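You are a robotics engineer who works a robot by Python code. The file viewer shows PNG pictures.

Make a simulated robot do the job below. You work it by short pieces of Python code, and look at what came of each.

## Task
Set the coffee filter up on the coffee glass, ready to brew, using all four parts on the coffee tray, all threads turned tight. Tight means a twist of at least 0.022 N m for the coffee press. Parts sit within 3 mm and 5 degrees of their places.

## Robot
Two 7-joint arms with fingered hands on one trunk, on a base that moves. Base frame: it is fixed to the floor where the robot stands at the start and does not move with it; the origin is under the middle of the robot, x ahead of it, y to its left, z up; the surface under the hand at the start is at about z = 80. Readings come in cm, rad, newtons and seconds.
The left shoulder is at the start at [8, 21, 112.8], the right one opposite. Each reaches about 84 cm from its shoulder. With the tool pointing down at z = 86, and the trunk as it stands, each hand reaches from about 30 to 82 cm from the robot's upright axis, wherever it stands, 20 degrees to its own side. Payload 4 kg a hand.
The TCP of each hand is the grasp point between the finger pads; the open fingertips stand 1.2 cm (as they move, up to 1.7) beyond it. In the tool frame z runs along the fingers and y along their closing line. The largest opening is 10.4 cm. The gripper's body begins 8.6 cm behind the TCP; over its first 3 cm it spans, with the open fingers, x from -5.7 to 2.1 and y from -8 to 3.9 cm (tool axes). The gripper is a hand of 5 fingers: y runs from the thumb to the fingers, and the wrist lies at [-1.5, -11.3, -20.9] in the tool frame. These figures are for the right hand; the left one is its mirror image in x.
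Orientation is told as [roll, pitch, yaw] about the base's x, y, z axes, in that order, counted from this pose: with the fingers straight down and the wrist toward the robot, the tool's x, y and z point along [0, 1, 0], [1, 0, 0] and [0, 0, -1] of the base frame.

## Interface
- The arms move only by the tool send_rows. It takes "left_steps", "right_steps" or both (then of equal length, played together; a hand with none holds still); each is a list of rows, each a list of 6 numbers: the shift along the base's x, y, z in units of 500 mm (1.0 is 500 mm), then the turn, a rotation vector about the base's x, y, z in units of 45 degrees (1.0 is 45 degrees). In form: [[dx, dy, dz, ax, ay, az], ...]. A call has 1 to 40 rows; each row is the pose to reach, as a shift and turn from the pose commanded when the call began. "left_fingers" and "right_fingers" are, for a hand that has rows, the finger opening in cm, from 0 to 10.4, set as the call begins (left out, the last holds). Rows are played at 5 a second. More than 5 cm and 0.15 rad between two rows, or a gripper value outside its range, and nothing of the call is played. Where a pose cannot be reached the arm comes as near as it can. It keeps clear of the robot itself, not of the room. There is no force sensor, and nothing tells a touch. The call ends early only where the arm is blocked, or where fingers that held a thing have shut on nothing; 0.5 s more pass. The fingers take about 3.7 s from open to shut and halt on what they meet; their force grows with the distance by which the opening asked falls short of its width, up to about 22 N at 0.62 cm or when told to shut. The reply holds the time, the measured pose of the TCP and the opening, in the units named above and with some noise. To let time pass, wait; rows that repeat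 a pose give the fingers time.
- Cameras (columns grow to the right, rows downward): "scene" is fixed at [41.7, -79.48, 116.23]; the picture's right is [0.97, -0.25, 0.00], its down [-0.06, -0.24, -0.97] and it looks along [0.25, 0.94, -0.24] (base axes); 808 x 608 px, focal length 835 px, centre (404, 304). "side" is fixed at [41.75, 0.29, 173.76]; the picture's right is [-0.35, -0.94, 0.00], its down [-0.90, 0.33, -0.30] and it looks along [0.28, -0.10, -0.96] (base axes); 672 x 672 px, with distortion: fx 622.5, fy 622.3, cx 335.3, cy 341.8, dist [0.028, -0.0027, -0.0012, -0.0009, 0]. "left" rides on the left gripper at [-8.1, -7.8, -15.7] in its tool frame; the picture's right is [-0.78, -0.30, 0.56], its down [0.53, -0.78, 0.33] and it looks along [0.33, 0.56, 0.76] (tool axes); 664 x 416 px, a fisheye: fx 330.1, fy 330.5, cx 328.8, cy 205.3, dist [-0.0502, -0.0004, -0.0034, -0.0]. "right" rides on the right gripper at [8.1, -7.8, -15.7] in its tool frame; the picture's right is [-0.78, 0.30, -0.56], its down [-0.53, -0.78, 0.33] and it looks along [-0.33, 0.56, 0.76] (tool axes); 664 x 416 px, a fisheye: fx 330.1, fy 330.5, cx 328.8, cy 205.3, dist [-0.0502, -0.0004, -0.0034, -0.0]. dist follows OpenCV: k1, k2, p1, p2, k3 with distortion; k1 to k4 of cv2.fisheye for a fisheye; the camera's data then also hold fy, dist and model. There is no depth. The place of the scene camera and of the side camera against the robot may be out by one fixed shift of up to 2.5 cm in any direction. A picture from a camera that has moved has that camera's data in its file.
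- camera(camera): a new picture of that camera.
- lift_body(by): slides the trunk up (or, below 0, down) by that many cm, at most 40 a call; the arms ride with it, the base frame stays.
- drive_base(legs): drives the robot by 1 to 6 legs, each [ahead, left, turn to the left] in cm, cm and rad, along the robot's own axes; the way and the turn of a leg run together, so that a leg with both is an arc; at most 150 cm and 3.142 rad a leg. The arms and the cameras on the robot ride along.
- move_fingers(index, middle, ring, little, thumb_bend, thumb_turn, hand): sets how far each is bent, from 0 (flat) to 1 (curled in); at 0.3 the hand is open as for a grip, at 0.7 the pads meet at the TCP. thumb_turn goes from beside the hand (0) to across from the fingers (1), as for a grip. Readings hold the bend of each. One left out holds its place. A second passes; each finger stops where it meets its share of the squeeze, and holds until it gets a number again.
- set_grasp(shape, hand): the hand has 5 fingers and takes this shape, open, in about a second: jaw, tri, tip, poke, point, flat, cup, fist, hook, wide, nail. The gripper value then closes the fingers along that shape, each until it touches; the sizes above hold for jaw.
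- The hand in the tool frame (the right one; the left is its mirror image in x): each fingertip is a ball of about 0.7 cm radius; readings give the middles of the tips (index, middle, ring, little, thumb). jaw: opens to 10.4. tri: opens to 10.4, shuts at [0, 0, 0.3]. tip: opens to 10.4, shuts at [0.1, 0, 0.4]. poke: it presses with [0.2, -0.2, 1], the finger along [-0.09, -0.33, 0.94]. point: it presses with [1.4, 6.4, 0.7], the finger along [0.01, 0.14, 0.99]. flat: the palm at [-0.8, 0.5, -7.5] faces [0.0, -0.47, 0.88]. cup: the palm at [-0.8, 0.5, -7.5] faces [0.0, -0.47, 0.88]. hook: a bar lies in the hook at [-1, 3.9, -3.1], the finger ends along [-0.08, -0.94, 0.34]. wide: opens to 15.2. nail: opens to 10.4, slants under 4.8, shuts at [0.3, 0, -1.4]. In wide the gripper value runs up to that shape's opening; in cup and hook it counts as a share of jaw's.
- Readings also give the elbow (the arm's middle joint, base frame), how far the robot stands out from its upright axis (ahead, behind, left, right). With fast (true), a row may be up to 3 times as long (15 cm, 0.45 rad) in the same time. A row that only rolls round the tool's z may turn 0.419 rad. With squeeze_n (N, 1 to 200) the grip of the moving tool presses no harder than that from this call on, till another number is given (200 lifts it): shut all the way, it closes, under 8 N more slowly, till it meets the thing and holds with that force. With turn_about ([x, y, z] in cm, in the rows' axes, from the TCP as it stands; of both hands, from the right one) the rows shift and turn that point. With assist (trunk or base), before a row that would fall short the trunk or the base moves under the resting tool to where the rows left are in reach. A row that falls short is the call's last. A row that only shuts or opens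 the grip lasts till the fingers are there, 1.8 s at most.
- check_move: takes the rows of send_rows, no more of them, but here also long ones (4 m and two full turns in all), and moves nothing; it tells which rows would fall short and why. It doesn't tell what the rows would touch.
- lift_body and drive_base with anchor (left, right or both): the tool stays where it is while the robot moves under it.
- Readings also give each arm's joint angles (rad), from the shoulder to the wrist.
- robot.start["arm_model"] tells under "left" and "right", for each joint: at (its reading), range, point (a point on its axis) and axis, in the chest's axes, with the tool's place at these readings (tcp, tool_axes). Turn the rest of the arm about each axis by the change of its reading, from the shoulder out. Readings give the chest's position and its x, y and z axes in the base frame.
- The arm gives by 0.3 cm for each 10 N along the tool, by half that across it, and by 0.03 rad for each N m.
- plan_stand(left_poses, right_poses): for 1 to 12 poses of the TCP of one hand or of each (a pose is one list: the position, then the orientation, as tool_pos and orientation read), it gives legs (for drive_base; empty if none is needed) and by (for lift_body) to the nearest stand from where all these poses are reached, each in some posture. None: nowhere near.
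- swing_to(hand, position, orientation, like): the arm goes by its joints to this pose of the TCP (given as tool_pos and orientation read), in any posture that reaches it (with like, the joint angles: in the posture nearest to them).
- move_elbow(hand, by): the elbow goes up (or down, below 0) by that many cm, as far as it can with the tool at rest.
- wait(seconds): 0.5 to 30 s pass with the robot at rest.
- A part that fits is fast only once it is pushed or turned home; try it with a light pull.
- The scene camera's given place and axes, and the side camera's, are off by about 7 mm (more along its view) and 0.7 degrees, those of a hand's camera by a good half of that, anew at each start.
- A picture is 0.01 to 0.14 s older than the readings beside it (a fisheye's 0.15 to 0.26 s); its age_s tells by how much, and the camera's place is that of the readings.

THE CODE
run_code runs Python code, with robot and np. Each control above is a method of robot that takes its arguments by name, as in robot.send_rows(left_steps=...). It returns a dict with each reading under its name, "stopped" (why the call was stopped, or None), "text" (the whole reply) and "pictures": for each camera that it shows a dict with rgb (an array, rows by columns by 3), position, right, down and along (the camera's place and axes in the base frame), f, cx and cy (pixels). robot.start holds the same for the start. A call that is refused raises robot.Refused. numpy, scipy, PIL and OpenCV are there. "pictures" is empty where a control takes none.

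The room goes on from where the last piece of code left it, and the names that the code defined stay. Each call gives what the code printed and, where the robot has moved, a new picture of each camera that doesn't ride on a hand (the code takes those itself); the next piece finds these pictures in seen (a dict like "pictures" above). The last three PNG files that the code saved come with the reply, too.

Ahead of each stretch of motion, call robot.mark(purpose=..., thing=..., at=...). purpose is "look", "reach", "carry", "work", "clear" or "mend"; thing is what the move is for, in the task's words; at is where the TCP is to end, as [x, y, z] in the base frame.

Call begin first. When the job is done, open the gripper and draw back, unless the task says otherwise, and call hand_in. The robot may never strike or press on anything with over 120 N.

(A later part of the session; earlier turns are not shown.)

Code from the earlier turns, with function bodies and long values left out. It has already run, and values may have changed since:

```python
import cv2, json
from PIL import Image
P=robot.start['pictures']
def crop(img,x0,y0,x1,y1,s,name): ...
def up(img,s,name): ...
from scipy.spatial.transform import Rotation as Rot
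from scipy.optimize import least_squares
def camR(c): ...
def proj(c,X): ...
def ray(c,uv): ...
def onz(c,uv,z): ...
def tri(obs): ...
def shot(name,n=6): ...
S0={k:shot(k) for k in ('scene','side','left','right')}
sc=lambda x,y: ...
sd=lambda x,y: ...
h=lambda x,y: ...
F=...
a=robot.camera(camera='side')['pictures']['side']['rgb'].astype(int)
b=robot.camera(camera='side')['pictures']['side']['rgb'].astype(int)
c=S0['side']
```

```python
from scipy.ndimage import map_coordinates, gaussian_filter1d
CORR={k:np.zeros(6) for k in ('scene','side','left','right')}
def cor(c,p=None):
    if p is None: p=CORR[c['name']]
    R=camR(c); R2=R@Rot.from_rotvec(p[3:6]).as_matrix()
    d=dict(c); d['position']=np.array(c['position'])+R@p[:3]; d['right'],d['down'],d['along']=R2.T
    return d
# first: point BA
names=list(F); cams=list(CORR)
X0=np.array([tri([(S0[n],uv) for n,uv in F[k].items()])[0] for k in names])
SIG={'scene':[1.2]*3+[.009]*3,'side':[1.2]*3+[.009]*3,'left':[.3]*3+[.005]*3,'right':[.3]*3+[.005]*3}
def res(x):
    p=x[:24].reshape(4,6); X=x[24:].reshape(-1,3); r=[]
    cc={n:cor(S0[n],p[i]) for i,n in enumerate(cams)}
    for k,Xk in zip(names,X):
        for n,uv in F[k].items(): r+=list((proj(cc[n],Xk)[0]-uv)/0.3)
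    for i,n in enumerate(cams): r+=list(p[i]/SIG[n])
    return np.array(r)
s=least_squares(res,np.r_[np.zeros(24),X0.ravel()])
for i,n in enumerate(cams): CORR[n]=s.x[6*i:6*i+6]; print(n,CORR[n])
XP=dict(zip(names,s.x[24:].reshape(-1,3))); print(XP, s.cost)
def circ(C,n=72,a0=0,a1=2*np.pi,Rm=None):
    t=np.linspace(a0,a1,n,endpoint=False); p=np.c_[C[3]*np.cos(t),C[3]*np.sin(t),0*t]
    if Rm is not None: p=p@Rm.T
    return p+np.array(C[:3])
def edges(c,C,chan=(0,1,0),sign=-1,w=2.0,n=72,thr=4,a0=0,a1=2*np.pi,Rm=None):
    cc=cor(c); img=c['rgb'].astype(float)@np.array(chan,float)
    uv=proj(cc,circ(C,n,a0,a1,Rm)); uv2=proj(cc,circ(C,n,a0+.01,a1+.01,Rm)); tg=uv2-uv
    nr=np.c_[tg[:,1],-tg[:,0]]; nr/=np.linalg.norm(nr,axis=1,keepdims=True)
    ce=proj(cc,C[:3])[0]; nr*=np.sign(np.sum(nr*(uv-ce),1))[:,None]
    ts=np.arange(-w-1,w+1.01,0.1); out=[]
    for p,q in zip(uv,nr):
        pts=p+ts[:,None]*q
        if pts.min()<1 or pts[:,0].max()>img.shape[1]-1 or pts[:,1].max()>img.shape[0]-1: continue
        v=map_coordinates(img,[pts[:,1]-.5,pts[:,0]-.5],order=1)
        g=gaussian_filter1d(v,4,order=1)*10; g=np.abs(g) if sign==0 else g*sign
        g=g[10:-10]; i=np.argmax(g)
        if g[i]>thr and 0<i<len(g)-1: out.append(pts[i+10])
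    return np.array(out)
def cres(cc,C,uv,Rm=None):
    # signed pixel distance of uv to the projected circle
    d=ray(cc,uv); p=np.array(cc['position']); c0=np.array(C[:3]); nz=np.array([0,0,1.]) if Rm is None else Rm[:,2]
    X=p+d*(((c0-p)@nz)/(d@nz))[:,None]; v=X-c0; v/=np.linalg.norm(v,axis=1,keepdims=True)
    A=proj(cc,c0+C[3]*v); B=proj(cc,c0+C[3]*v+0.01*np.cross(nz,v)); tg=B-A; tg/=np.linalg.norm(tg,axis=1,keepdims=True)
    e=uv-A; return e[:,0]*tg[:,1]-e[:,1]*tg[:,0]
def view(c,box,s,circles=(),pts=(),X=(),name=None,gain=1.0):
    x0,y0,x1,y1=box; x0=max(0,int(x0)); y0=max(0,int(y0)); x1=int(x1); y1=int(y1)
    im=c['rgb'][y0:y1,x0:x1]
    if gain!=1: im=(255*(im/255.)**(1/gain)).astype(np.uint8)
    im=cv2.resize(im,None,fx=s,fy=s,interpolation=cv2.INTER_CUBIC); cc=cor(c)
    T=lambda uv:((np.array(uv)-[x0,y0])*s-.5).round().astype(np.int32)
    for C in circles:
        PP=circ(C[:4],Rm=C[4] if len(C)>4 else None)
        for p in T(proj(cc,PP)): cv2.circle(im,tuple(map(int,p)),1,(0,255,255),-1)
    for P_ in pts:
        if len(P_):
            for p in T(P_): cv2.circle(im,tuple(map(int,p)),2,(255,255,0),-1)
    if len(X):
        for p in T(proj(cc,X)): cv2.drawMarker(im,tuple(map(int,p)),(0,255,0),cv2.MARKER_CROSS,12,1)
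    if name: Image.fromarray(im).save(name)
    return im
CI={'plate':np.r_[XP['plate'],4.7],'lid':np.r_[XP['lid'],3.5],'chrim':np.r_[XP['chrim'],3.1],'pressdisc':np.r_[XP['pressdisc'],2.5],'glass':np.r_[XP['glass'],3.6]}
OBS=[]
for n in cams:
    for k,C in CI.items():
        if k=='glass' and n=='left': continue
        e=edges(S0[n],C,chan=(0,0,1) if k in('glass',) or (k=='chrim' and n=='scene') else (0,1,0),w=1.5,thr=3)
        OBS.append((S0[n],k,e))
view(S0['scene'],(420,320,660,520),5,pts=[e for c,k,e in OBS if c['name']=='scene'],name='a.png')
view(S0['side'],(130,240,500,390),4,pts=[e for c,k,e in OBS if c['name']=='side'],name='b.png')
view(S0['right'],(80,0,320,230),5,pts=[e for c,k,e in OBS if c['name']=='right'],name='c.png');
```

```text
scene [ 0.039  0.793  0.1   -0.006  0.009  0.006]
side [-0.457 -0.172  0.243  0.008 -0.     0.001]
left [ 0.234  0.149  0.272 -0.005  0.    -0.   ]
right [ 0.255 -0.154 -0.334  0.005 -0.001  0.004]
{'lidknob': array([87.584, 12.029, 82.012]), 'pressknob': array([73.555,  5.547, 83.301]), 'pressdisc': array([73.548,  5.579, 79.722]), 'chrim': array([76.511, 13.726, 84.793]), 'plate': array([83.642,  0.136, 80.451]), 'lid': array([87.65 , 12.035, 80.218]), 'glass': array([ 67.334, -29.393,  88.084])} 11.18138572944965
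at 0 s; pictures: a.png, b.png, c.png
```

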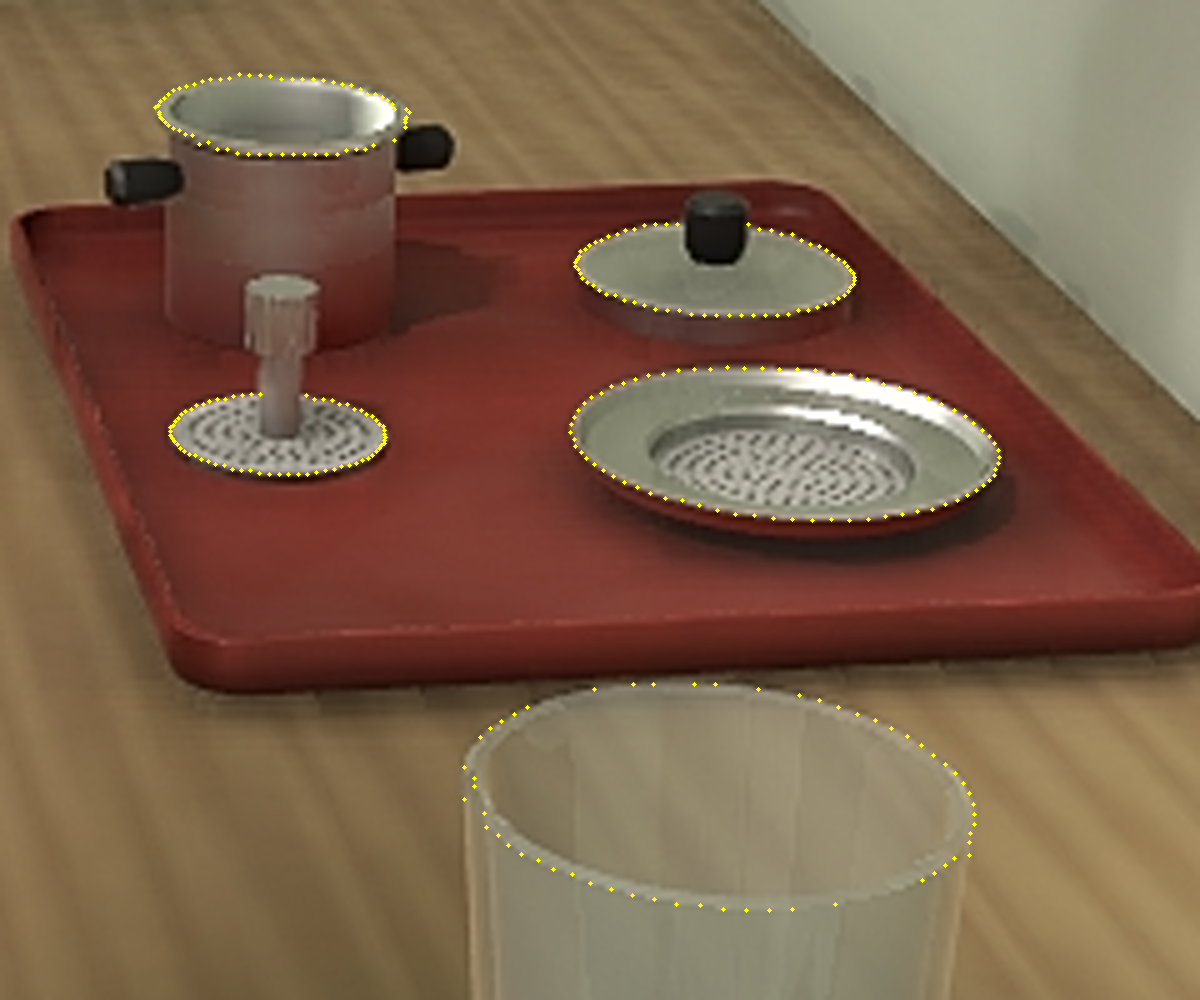

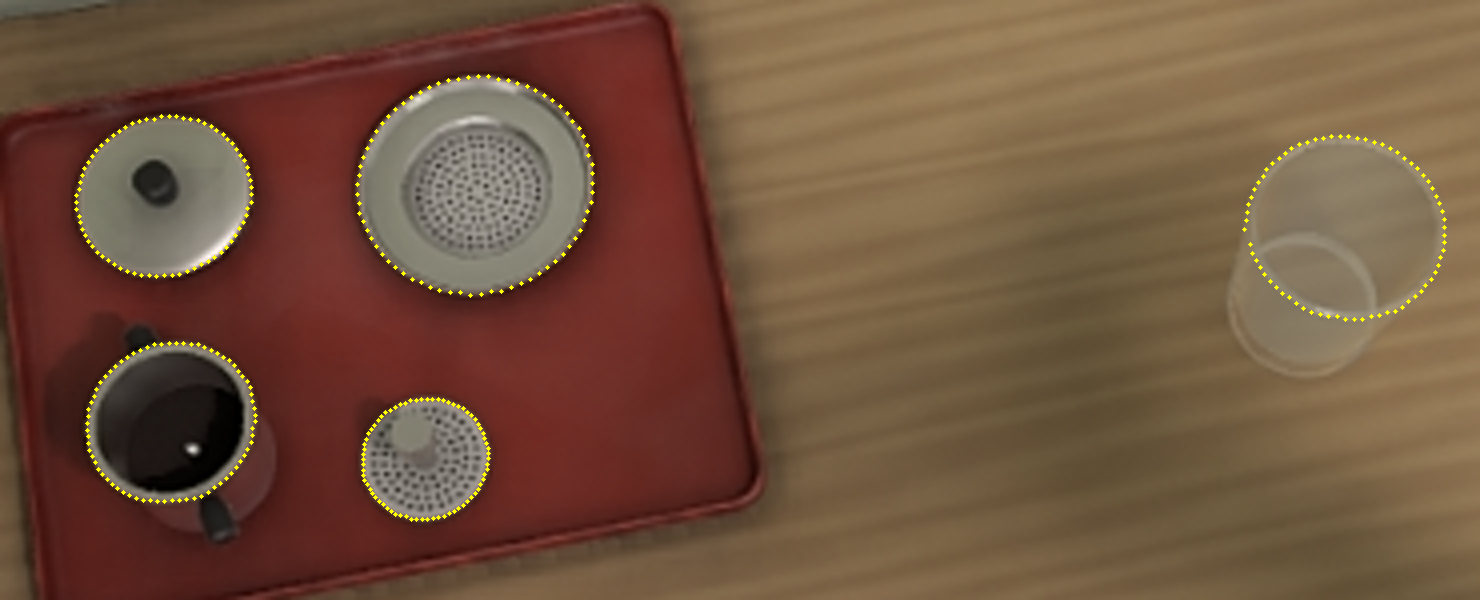

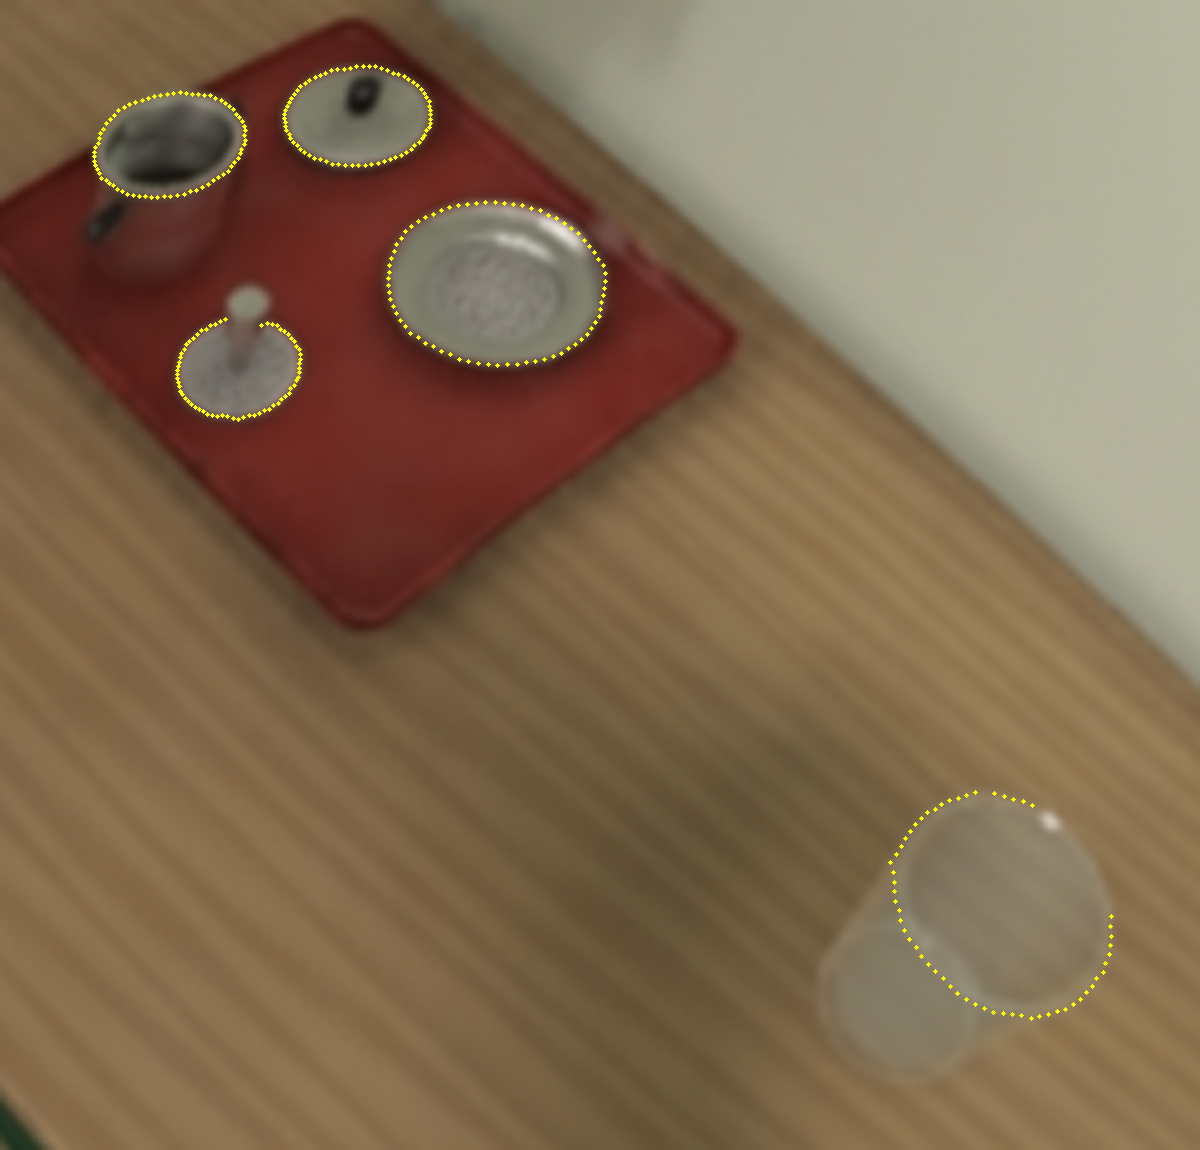

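```python
def BA(OBS,CI,extra=None,posesig=(0.04,0.0012),verbose=True,PTS=()):
    # OBS: (picture, circle name, edge pts); PTS: (picture, 3D point, uv, sigma px)
    ks=sorted({k for c,k,e in OBS}); pics=[]
    for c,k,e in OBS:
        if c['name'] in('left','right') and not any(c is q for q in pics): pics.append(c)
    n0=28; n1=n0+4*len(ks)
    def res(x):
        p=dict(zip(cams,x[:24].reshape(4,6))); bias=dict(zip(cams,x[24:28])); C=dict(zip(ks,x[n0:n1].reshape(-1,4))); dp=x[n1:].reshape(-1,6); r=[]; cache={}
        for c,k,e in OBS:
            if len(e)==0: continue
            if id(c) not in cache:
                q=p[c['name']]
                for j,pc in enumerate(pics):
                    if pc is c: q=q+dp[j]
                cache[id(c)]=cor(c,q)
            d=(cres(cache[id(c)],C[k],e)-bias[c['name']])/0.3
            d=np.sign(d)*np.sqrt(np.log1p(d*d))
            r.append(d*0.5)
        for c,X,uv,sg in PTS: r.append((proj(cor(c,p[c['name']]),X)[0]-uv)/sg)
        for n in cams: r.append(p[n]/SIG[n])
        r.append(x[24:28]/0.2)
        r.append((dp/np.r_[[posesig[0]]*3,[posesig[1]]*3]).ravel())
        if extra: r.append(np.atleast_1d(extra(p,C)))
        return np.concatenate(r)
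    x0=np.r_[np.concatenate([CORR[n] for n in cams]),np.zeros(4),np.concatenate([CI[k] for k in ks]),np.zeros(6*len(pics))]
    s=least_squares(res,x0,x_scale='jac',max_nfev=25)
    sd_=np.sqrt(np.diag(np.linalg.pinv(s.jac.T@s.jac)))
    for i,n in enumerate(cams):
        CORR[n]=s.x[6*i:6*i+6]
        if verbose: print(n,CORR[n][:3],CORR[n][3:]*1000,'sd',sd_[6*i:6*i+3])
    for i,k in enumerate(ks):
        CI[k]=s.x[n0+4*i:n0+4*i+4]
        if verbose: print(k,CI[k],'sd',sd_[n0+4*i:n0+4*i+4])
    if verbose: print('bias',s.x[24:28],'cost',s.cost,len(s.fun)); print((s.x[n1:].reshape(-1,6)*[1,1,1,1000,1000,1000]))
BA(OBS,CI)
def prof(c,axis,uv):
    # radius and height of a silhouette point about a vertical axis
    cc=cor(c); d=ray(cc,uv)[0]; p=cc['position']; t=((np.array(axis[:2])-p[:2])@d[:2])/(d[:2]@d[:2]); X=p+t*d
    return np.array([np.linalg.norm(X[:2]-axis[:2]),X[2]])
def front(c,axis,r,uv,far=False):
    cc=cor(c); d=ray(cc,uv)[0]; p=cc['position']; a=d[:2]@d[:2]; o=p[:2]-np.array(axis[:2]); b=o@d[:2]; q=b*b-a*(o@o-r*r)
    t=(-b+(1 if far else -1)*np.sqrt(max(q,0)))/a; return (p+t*d)[2]
A=lambda x,y:(430+x/12,325+y/12); B=lambda x,y:(525+x/12,345+y/12); c=S0['scene']
print('ch wall',[prof(c,CI['chrim'],A(*p)) for p in [(283,270),(275,690),(832,380),(822,700)]],'bottom',front(c,CI['chrim'],2.85,A(660,780)))
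print('press',[prof(c,CI['pressdisc'],A(*p)) for p in [(468,630),(648,632),(466,770),(642,770),(503,850),(605,850)]],'disc bottom',front(c,CI['pressdisc'],2.5,A(550,1098)))
print('lid',[prof(c,CI['lid'],B(*p)) for p in [(383,192),(540,192),(385,300),(530,300)]],'bottom',front(c,CI['lid'],3.55,B(480,530)),'knob base',front(c,CI['lid'],.65,B(460,338)))
print('plate',[prof(c,CI['plate'],B(*p)) for p in [(295,785),(942,825)]],'under',front(c,CI['plate'],4.45,B(660,992)),'recess far top',front(c,CI['plate'],3.05,B(600,695),True),'recess far bot',front(c,CI['plate'],2.95,B(600,732),True))
print('handle ends',tri([(cor(c),A(155,378)),(cor(S0['side']),sd(424,860)),(cor(S0['left']),(375+485/7,45+826/7))]),tri([(cor(c),A(955,290)),(cor(S0['side']),sd(296,558))]))
print('post top',prof(S0['side'],CI['chrim'],sd(377,732)),prof(S0['left'],CI['chrim'],(375+398/7,45+735/7)))
print('coffee',front(S0['side'],CI['chrim'],2.7,sd(315,665),True),front(S0['left'],CI['chrim'],2.7,(375+350/7,45+680/7),True))
```

```text
scene [0.021 0.687 0.252] [-4.511  5.977  3.101] sd [0.39  0.435 0.705]
side [-0.365 -0.241  0.041] [ 5.668 -0.268  0.401] sd [0.406 0.372 0.462]
left [0.232 0.061 0.362] [-6.407  2.789  0.817] sd [0.262 0.238 0.236]
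right [ 0.225 -0.074 -0.419] [ 4.987 -2.727  3.505] sd [0.241 0.241 0.23 ]
chrim [76.189 13.667 85.184  3.113] sd [0.428 0.323 0.519 0.037]
glass [ 67.105 -29.303  88.466   3.611] sd [0.355 0.332 0.477 0.039]
lid [87.212 11.959 80.656  3.455] sd [0.533 0.332 0.568 0.042]
plate [83.196  0.089 80.992  4.681] sd [0.488 0.276 0.554 0.051]
pressdisc [73.215  5.527 80.139  2.483] sd [0.402 0.282 0.559 0.031]
bias [ 0.044  0.027 -0.138 -0.248] cost 69.6445326270273 1352
[[ 0.004  0.001  0.006 -0.369  0.161  0.047]
 [ 0.004 -0.001 -0.007  0.287 -0.157  0.202]]
ch wall [array([ 2.839, 84.512]), array([ 2.861, 79.919]), array([ 2.834, 83.476]), array([ 2.823, 79.983])] bottom 79.97933061214505
press [array([ 0.823, 83.661]), array([ 0.881, 83.693]), array([ 0.817, 82.249]), array([ 0.855, 82.303]), array([ 0.45 , 81.448]), array([ 0.521, 81.48 ])] disc bottom 79.93659049730078
lid [array([ 0.806, 82.333]), array([ 0.81 , 82.435]), array([ 0.733, 81.141]), array([ 0.763, 81.24 ])] bottom 79.92358492550369 knob base 80.99034853729592
plate [array([ 2.958, 80.498]), array([ 2.953, 80.597])] under 80.49696226808572 recess far top 80.43354025986224 recess far bot 80.09338855284102
handle ends (array([71.771, 13.251, 83.937]), [array([ 0.6, -0.3]), array([0.1, 0.3]), array([0. , 0.2])]) (array([80.689, 14.058, 83.829]), [array([-0.5,  0.2]), array([-0. , -0.4])])
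post top [ 0.047 81.903] [ 0.053 82.411]
coffee 81.42011039516588 81.65236560741711
at 0 s; pictures: none, as the robot has not moved
```

```python
AM=robot.start['arm_model']
R0=np.array([[0,1,0],[1,0,0],[0,0,-1.]]).T
def Rt(o): return Rot.from_euler('xyz',o).as_matrix()@R0
def ori(R): return Rot.from_matrix(R@R0.T).as_euler('xyz')
def Rz(a): return Rot.from_euler('z',a).as_matrix()
def fk(hand,q):
    m=AM[hand]; R=np.eye(3); t=np.zeros(3); pts=[]
    for i in range(7):
        a=np.array(m['axis'][i]); p=np.array(m['point'][i]); pts.append(R@p+t)
        Ri=cv2.Rodrigues(a/np.linalg.norm(a)*(q[i]-m['at'][i]))[0]
        t=t+R@(p-Ri@p); R=R@Ri
    return R@np.array(m['tcp'])+t, R@np.array(m['tool_axes']).T, np.array(pts)
def ik(hand,pos,R,stand,q0=None,zc=112.72):
    m=AM[hand]; Rb=Rz(stand[2]); pc=Rb.T@(np.array(pos)-[stand[0]+.2,stand[1],zc]); Rc=Rb.T@R
    lo,hi=np.array(m['range']).T; lo=lo+.06; hi=hi-.06; lo[3]=0.3
    q0=np.clip(m['at'] if q0 is None else q0,lo+1e-3,hi-1e-3)
    def f(q):
        p,Rq,pts=fk(hand,q); return np.r_[p-pc,20*cv2.Rodrigues(Rq@Rc.T)[0].ravel(),0.05*(q-q0)]
    s=least_squares(f,q0,bounds=(lo,hi),max_nfev=40); p,Rq,pts=fk(hand,s.x)
    return s.x,np.linalg.norm(s.fun[:6]),pts@Rb.T+[stand[0],stand[1],zc]
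for st in [(13,8,.26),(14,14,.15),(14,14,0)]:
    print(st); q=None
    for seq in ([20,40,60,80,100,120,140],[0,-20,-40,-60]):
        q=None
        for y in seq:
            q,e,pts=ik('right',[76.2,13.7,85.2],Rt([0,0,np.radians(y)]),st,q); print('  ',y,q,round(e,2),pts[3])
    for nm,p,y in [('plate',[83.2,0,81.2],50),('lid',[87.2,12,82],20),('glass',[67,-29.3,89],10),('glass',[67,-29.3,98],10)]:
        q,e,pts=ik('right',p,Rt([0,0,np.radians(y)]),st); print('  ',nm,q,round(e,2))
c=cor(S0['side'])
print('front edge',onz(c,[(80,540),(300,502),(610,443)],79.6))
print('back edge',onz(c,[(0,265),(300,219),(552,179)],79.6))
print('green bar',tri([(cor(S0['left']),h(942,603)),(cor(S0['right']),h(84,345))]),tri([(cor(S0['left']),h(1187,497)),(cor(S0['right']),h(245,536))]))
crop(S0['side']['rgb'],60,420,640,672,2,'a.png')
```

```text
(13, 8, 0.26)
   20 [ 0.46   1.145 -1.257  1.333  0.671 -1.243  0.703] 0.0 [ 51.999 -17.531  99.862]
   40 [ 0.527  1.179 -1.281  1.282  0.958 -1.089  0.252] 0.0 [ 51.882 -19.387 100.838]
   60 [ 0.519  1.194 -1.231  1.149  1.26  -1.082 -0.287] 0.0 [ 52.099 -19.193 101.173]
   80 [ 0.44   1.215 -1.135  0.94   1.479 -1.218 -0.802] 0.0 [ 52.909 -17.037 101.59 ]
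   100 [ 0.306  1.283 -1.068  0.649  1.613 -1.415 -1.265] 0.0 [ 54.228 -13.346 103.39 ]
   120 [ 0.136  1.382 -1.059  0.3    1.667 -1.61  -1.706] 0.46 [ 55.113  -8.408 106.24 ]
   140 [ 0.11   1.406 -1.15   0.3    1.696 -1.709 -1.978] 2.64 [ 55.239  -7.695 107.109]
   0 [ 0.342  1.121 -1.201  1.299  0.468 -1.45   1.054] 0.0 [ 52.325 -14.322  99.146]
   -20 [ 0.213  1.159 -1.188  1.182  0.399 -1.633  1.376] 0.0 [ 53.101 -10.861 100.129]
   -40 [ 0.079  1.221 -1.181  0.988  0.419 -1.779  1.663] 0.0 [ 53.647  -7.072 101.832]
   -60 [-0.06   1.301 -1.188  0.715  0.508 -1.867  1.918] 0.0 [ 53.687  -3.008 104.128]
   plate [ 0.599  1.045 -0.873  0.91   1.086 -1.159 -0.607] 0.0
   lid [ 0.256  1.19  -1.045  0.725  0.742 -0.984  0.322] 0.0
   glass [ 1.333  0.754 -0.601  1.656  0.779 -1.647 -0.341] 0.0
   glass [ 1.342  1.03  -0.615  1.639  0.965 -1.764 -0.17 ] 0.0
(14, 14, 0.15)
   20 [ 0.456  1.08  -1.182  1.37   0.663 -1.254  0.561] 0.0 [ 49.106 -15.207  98.01 ]
   40 [ 0.511  1.117 -1.195  1.299  0.961 -1.132  0.104] 0.0 [ 49.045 -16.737  99.021]
   60 [ 0.494  1.153 -1.157  1.151  1.262 -1.145 -0.41 ] 0.0 [ 49.659 -16.438  99.908]
   80 [ 0.408  1.196 -1.083  0.932  1.474 -1.284 -0.897] 0.0 [ 50.978 -14.337 100.977]
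   100 [ 0.272  1.278 -1.036  0.635  1.599 -1.476 -1.342] 0.0 [ 52.768 -10.757 103.194]
   120 [ 0.107  1.38  -1.041  0.3    1.641 -1.66  -1.772] 0.5 [ 54.065  -6.049 106.155]
   140 [ 0.077  1.405 -1.136  0.3    1.662 -1.757 -2.045] 2.57 [ 54.254  -5.24  107.046]
   0 [ 0.372  1.117 -1.229  1.357  0.508 -1.414  0.988] 0.0 [ 50.367 -13.297  99.062]
   -20 [ 0.246  1.145 -1.215  1.262  0.418 -1.607  1.32 ] 0.0 [ 51.506 -10.037  99.812]
   -40 [ 0.114  1.203 -1.212  1.091  0.428 -1.766  1.619] 0.0 [ 52.557  -6.455 101.391]
   -60 [-0.017  1.282 -1.23   0.85   0.524 -1.87   1.891] 0.0 [ 53.241  -2.694 103.642]
   plate [ 0.536  1.071 -0.834  0.826  1.133 -1.185 -0.74 ] 0.0
   lid [ 0.253  1.199 -1.095  0.744  0.836 -0.963  0.237] 0.0
   glass [ 1.307  0.871 -0.678  1.488  0.896 -1.559 -0.41 ] 0.0
   glass [ 1.253  1.083 -0.589  1.472  0.987 -1.719 -0.303] 0.0
(14, 14, 0)
   20 [ 0.239  1.191 -1.255  1.202  0.768 -1.15   0.57 ] 0.0 [ 48.117 -15.35  101.126]
   40 [ 0.275  1.2   -1.227  1.125  1.05  -1.055  0.063] 0.0 [ 47.883 -16.31  101.328]
   60 [ 0.263  1.276 -1.282  0.959  1.446 -1.041 -0.474] 0.0 [ 48.776 -16.248 103.582]
   80 [ 0.156  1.306 -1.189  0.698  1.643 -1.222 -0.999] 0.0 [ 49.833 -13.263 104.253]
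   100 [-0.031  1.389 -1.124  0.3    1.738 -1.453 -1.497] 0.15 [ 51.097  -7.853 106.564]
   120 [-0.045  1.409 -1.198  0.3    1.788 -1.558 -1.774] 2.57 [ 51.247  -7.493 107.277]
   140 [-0.073  1.441 -1.331  0.3    1.848 -1.651 -2.052] 4.67 [ 51.449  -6.739 108.483]
   0 [ 0.155  1.22  -1.295  1.186  0.609 -1.312  1.001] 0.0 [ 49.075 -13.187 102.017]
   -20 [ 0.028  1.242 -1.278  1.081  0.518 -1.502  1.327] 0.0 [ 49.856  -9.666 102.591]
   -40 [-0.117  1.287 -1.262  0.885  0.513 -1.655  1.601] 0.0 [ 50.367  -5.526 103.843]
   -60 [-0.287  1.338 -1.203  0.585  0.517 -1.754  1.815] 0.0 [ 50.076  -0.55  105.213]
   plate [ 0.259  1.162 -0.785  0.59   1.165 -1.134 -0.824] 0.0
   lid [-0.058  1.27  -0.981  0.44   0.864 -0.888  0.092] 0.0
   glass [ 1.109  0.935 -0.754  1.419  0.919 -1.48  -0.343] 0.0
   glass [ 1.076  1.15  -0.695  1.402  1.03  -1.622 -0.242] 0.0
front edge [[ 54.78   34.865  79.6  ]
 [ 48.675   3.652  79.6  ]
 [ 40.582 -42.895  79.6  ]]
back edge [[101.391  36.978  79.6  ]
 [ 92.415 -11.794  79.6  ]
 [ 84.433 -54.953  79.6  ]]
green bar (array([56.372, 24.794, 42.718]), [array([0. , 0.1]), array([ 0., -0.])]) (array([ 49.523, -11.381,  43.056]), [array([-0. , -0.1]), array([-0.1,  0.1])])
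at 0 s; pictures: a.png
```

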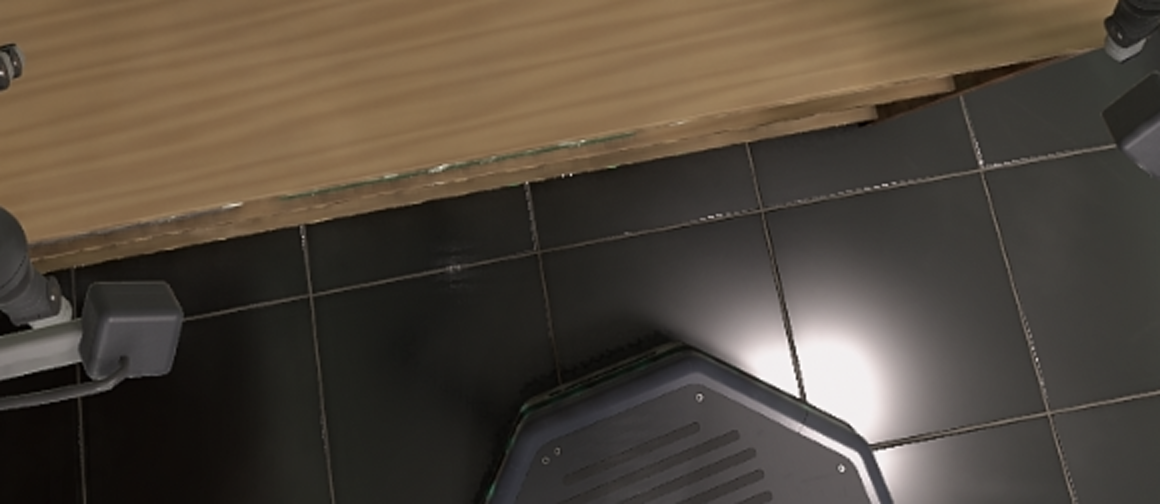

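```python
LAST=dict(robot.start)
def show(r,hands=('right',)):
    global LAST
    LAST={k:v for k,v in r.items() if k!='pictures'}
    print('t',r.get('time_s'),'stopped',r['stopped'],'chest',r.get('chest position'))
    for hd in hands:
        print(' ',hd,r[hd+'_tool_pos'],r[hd+'_orientation'],'gap',r[hd+'_finger_gap'],r[hd+'_shape'],'bend',r[hd+'_bend'])
        print('   tips',r[hd+'_fingertips']); print('   q',r[hd+'_joint angles'],'elbow',r[hd+'_elbow'])
    ex={k:v for k,v in r.items() if k not in robot.start}
    if ex: print('  extra',ex)
robot.mark(purpose='reach',thing='filter plate on the coffee tray',at=[83.2,0.1,81.2])
r=robot.drive_base(legs=[[15.5,8.0,0.26]])
print(r['text']); LAST=r
S1={k:shot(k,3) for k in cams}
up(S1['right']['rgb'],2,'a.png'); up(S1['left']['rgb'],2,'b.png')
```

```text
time_s: 2.1
left_tool_pos: [59.23, 44.85, 114.55]
left_orientation: [0.001, 0.001, 0.256]
left_finger_gap: 10.35
left_shape: jaw
left_bend: [0.3, 0.3, 0.3, 0.3, 0.3, 0.97]
left_fingertips: [[-0.62, 5.72, 0.26], [1.07, 5.93, 0.43], [2.85, 5.98, -0.11], [4.25, 5.66, -1.93], [0.01, -5.89, 0.14]]
left_joint angles: [0.62, 1.576, -0.632, 1.552, 0.993, -2.016, 0.552]
left_elbow: [35.07, 56.06, 111.45]
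right_tool_pos: [66.63, -6.11, 112.49]
right_orientation: [-0.001, 0.002, 0.257]
right_finger_gap: 10.41
right_shape: jaw
right_bend: [0.3, 0.3, 0.3, 0.3, 0.3, 0.97]
right_fingertips: [[0.61, 5.75, 0.29], [-1.17, 5.94, 0.36], [-2.74, 5.91, -0.02], [-4.36, 5.7, -1.85], [-0.01, -5.96, 0.18]]
right_joint angles: [0.911, 1.506, -0.613, 1.756, 1.176, -2.016, 0.524]
right_elbow: [50.01, -27.29, 109.01]
trunk travel left (down, up): [-50.3, 33.7]
robot x, y, heading: [13.99, 9.79, 0.253]
stands out: [60.1, 27.0, 47.0, 52.9]
chest position: [14.5, 9.99, 112.81]
chest axes: [[0.9673, 0.2535, -0.0027], [-0.2535, 0.9673, 0.0002], [0.0026, 0.0005, 1.0]]
at 2 s; pictures: scene, side, a.png, b.png
```

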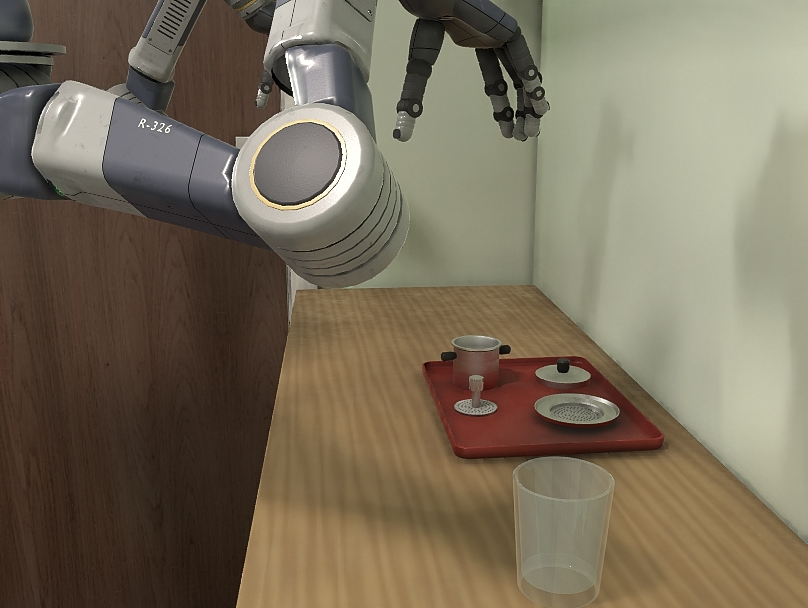

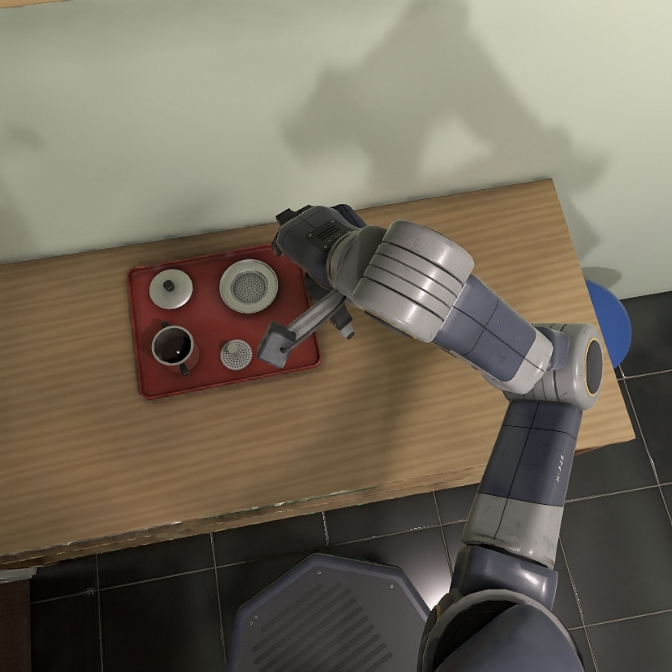

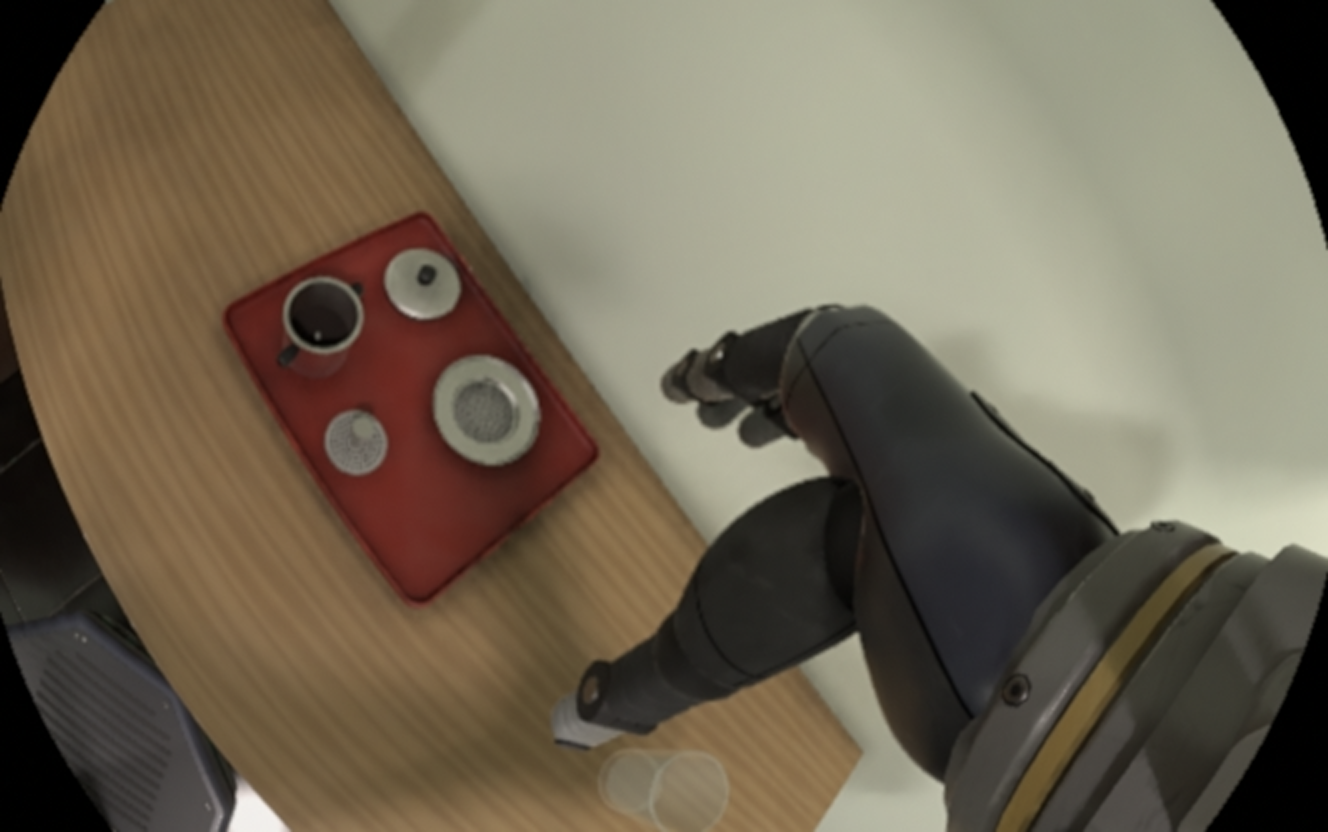

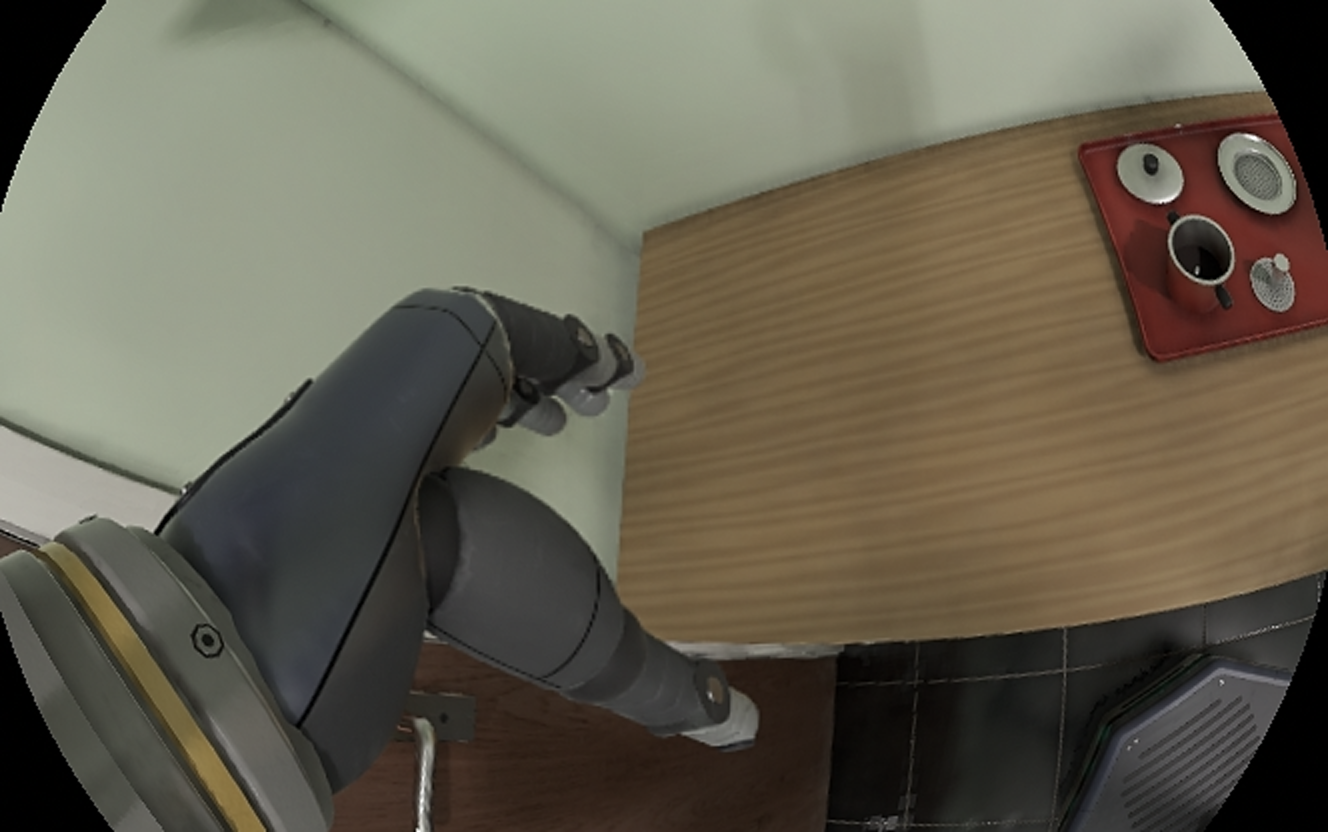

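```python
def addobs(c,keys,w=3.0,store=True):
    out=[]
    for k in keys:
        ch=(0,0,1) if k=='glass' else (0,1,0)
        e=edges(c,CI[k],chan=ch,w=w,thr=3)
        if len(e)<10: continue
        cc=cor(c); s=least_squares(lambda x:cres(cc,np.r_[x[0],x[1],CI[k][2],x[2]],e),CI[k][[0,1,3]],loss='cauchy',f_scale=.4)
        C=np.r_[s.x[0],s.x[1],CI[k][2],s.x[2]]
        e=edges(c,C,chan=ch,w=1.3,thr=3); e=e[np.abs(cres(cc,C,e))<0.8]
        print(c['name'],k,'shift',s.x-CI[k][[0,1,3]],len(e))
        out.append(e)
        if store: OBS.append((c,k,e))
    return out
T4=['plate','lid','chrim','pressdisc']
e1=addobs(S1['right'],T4+['glass']); e2=addobs(S1['left'],T4)
BA(OBS,CI)
view(S1['right'],(100,100,380,416),4,pts=e1,name='a.png'); view(S1['left'],(530,50,664,190),7,pts=e2,name='b.png')
def tipsW(r,hd): return np.array(r[hd+'_tool_pos'])+np.array(r[hd+'_fingertips'])@Rt(r[hd+'_orientation']).T
view(S1['scene'],(380,0,570,160),7,X=tipsW(LAST,'right'),name='c.png');
```

```text
right plate shift [-0.287 -0.223  0.051] 72
right lid shift [-0.332 -0.207  0.041] 72
right chrim shift [-0.302 -0.16   0.054] 72
right pressdisc shift [-0.31  -0.196  0.064] 72
right glass shift [-0.371 -0.33   0.063] 54
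left plate shift [-0.237 -0.589  0.052] 72
left lid shift [-0.185 -0.515  0.028] 72
left chrim shift [-0.26  -0.531  0.022] 72
left pressdisc shift [-0.305 -0.504  0.057] 64
scene [-0.243  0.137  1.177] [-3.795  4.984  2.278] sd [0.337 0.305 0.401]
side [-0.164 -0.041  0.483] [ 5.959 -1.401 -0.525] sd [0.338 0.333 0.25 ]
left [ 0.467 -0.075  0.283] [-7.284  2.191 -0.583] sd [0.2   0.205 0.208]
right [ 0.238 -0.086 -0.457] [ 8.545 -4.305  3.308] sd [0.225 0.204 0.217]
chrim [75.588 13.4   86.038  3.066] sd [0.267 0.222 0.261 0.018]
glass [ 66.692 -28.951  89.226   3.555] sd [0.273 0.273 0.253 0.018]
lid [86.461 11.741 81.56   3.4  ] sd [0.305 0.24  0.276 0.021]
plate [82.525  0.042 81.883  4.612] sd [0.295 0.245 0.269 0.024]
pressdisc [72.689  5.39  81.035  2.454] sd [0.266 0.227 0.268 0.017]
bias [ 0.037  0.02  -0.087 -0.263] cost 94.76583910633339 1986
[[ 0.009 -0.002 -0.014  0.333  0.676  0.   ]
 [-0.001 -0.006 -0.02   0.298 -0.774  0.223]
 [ 0.006  0.004  0.012  0.194  0.526 -0.032]
 [-0.     0.001  0.019 -0.753 -0.55  -0.034]]
at 2 s; pictures: a.png, b.png, c.png
```

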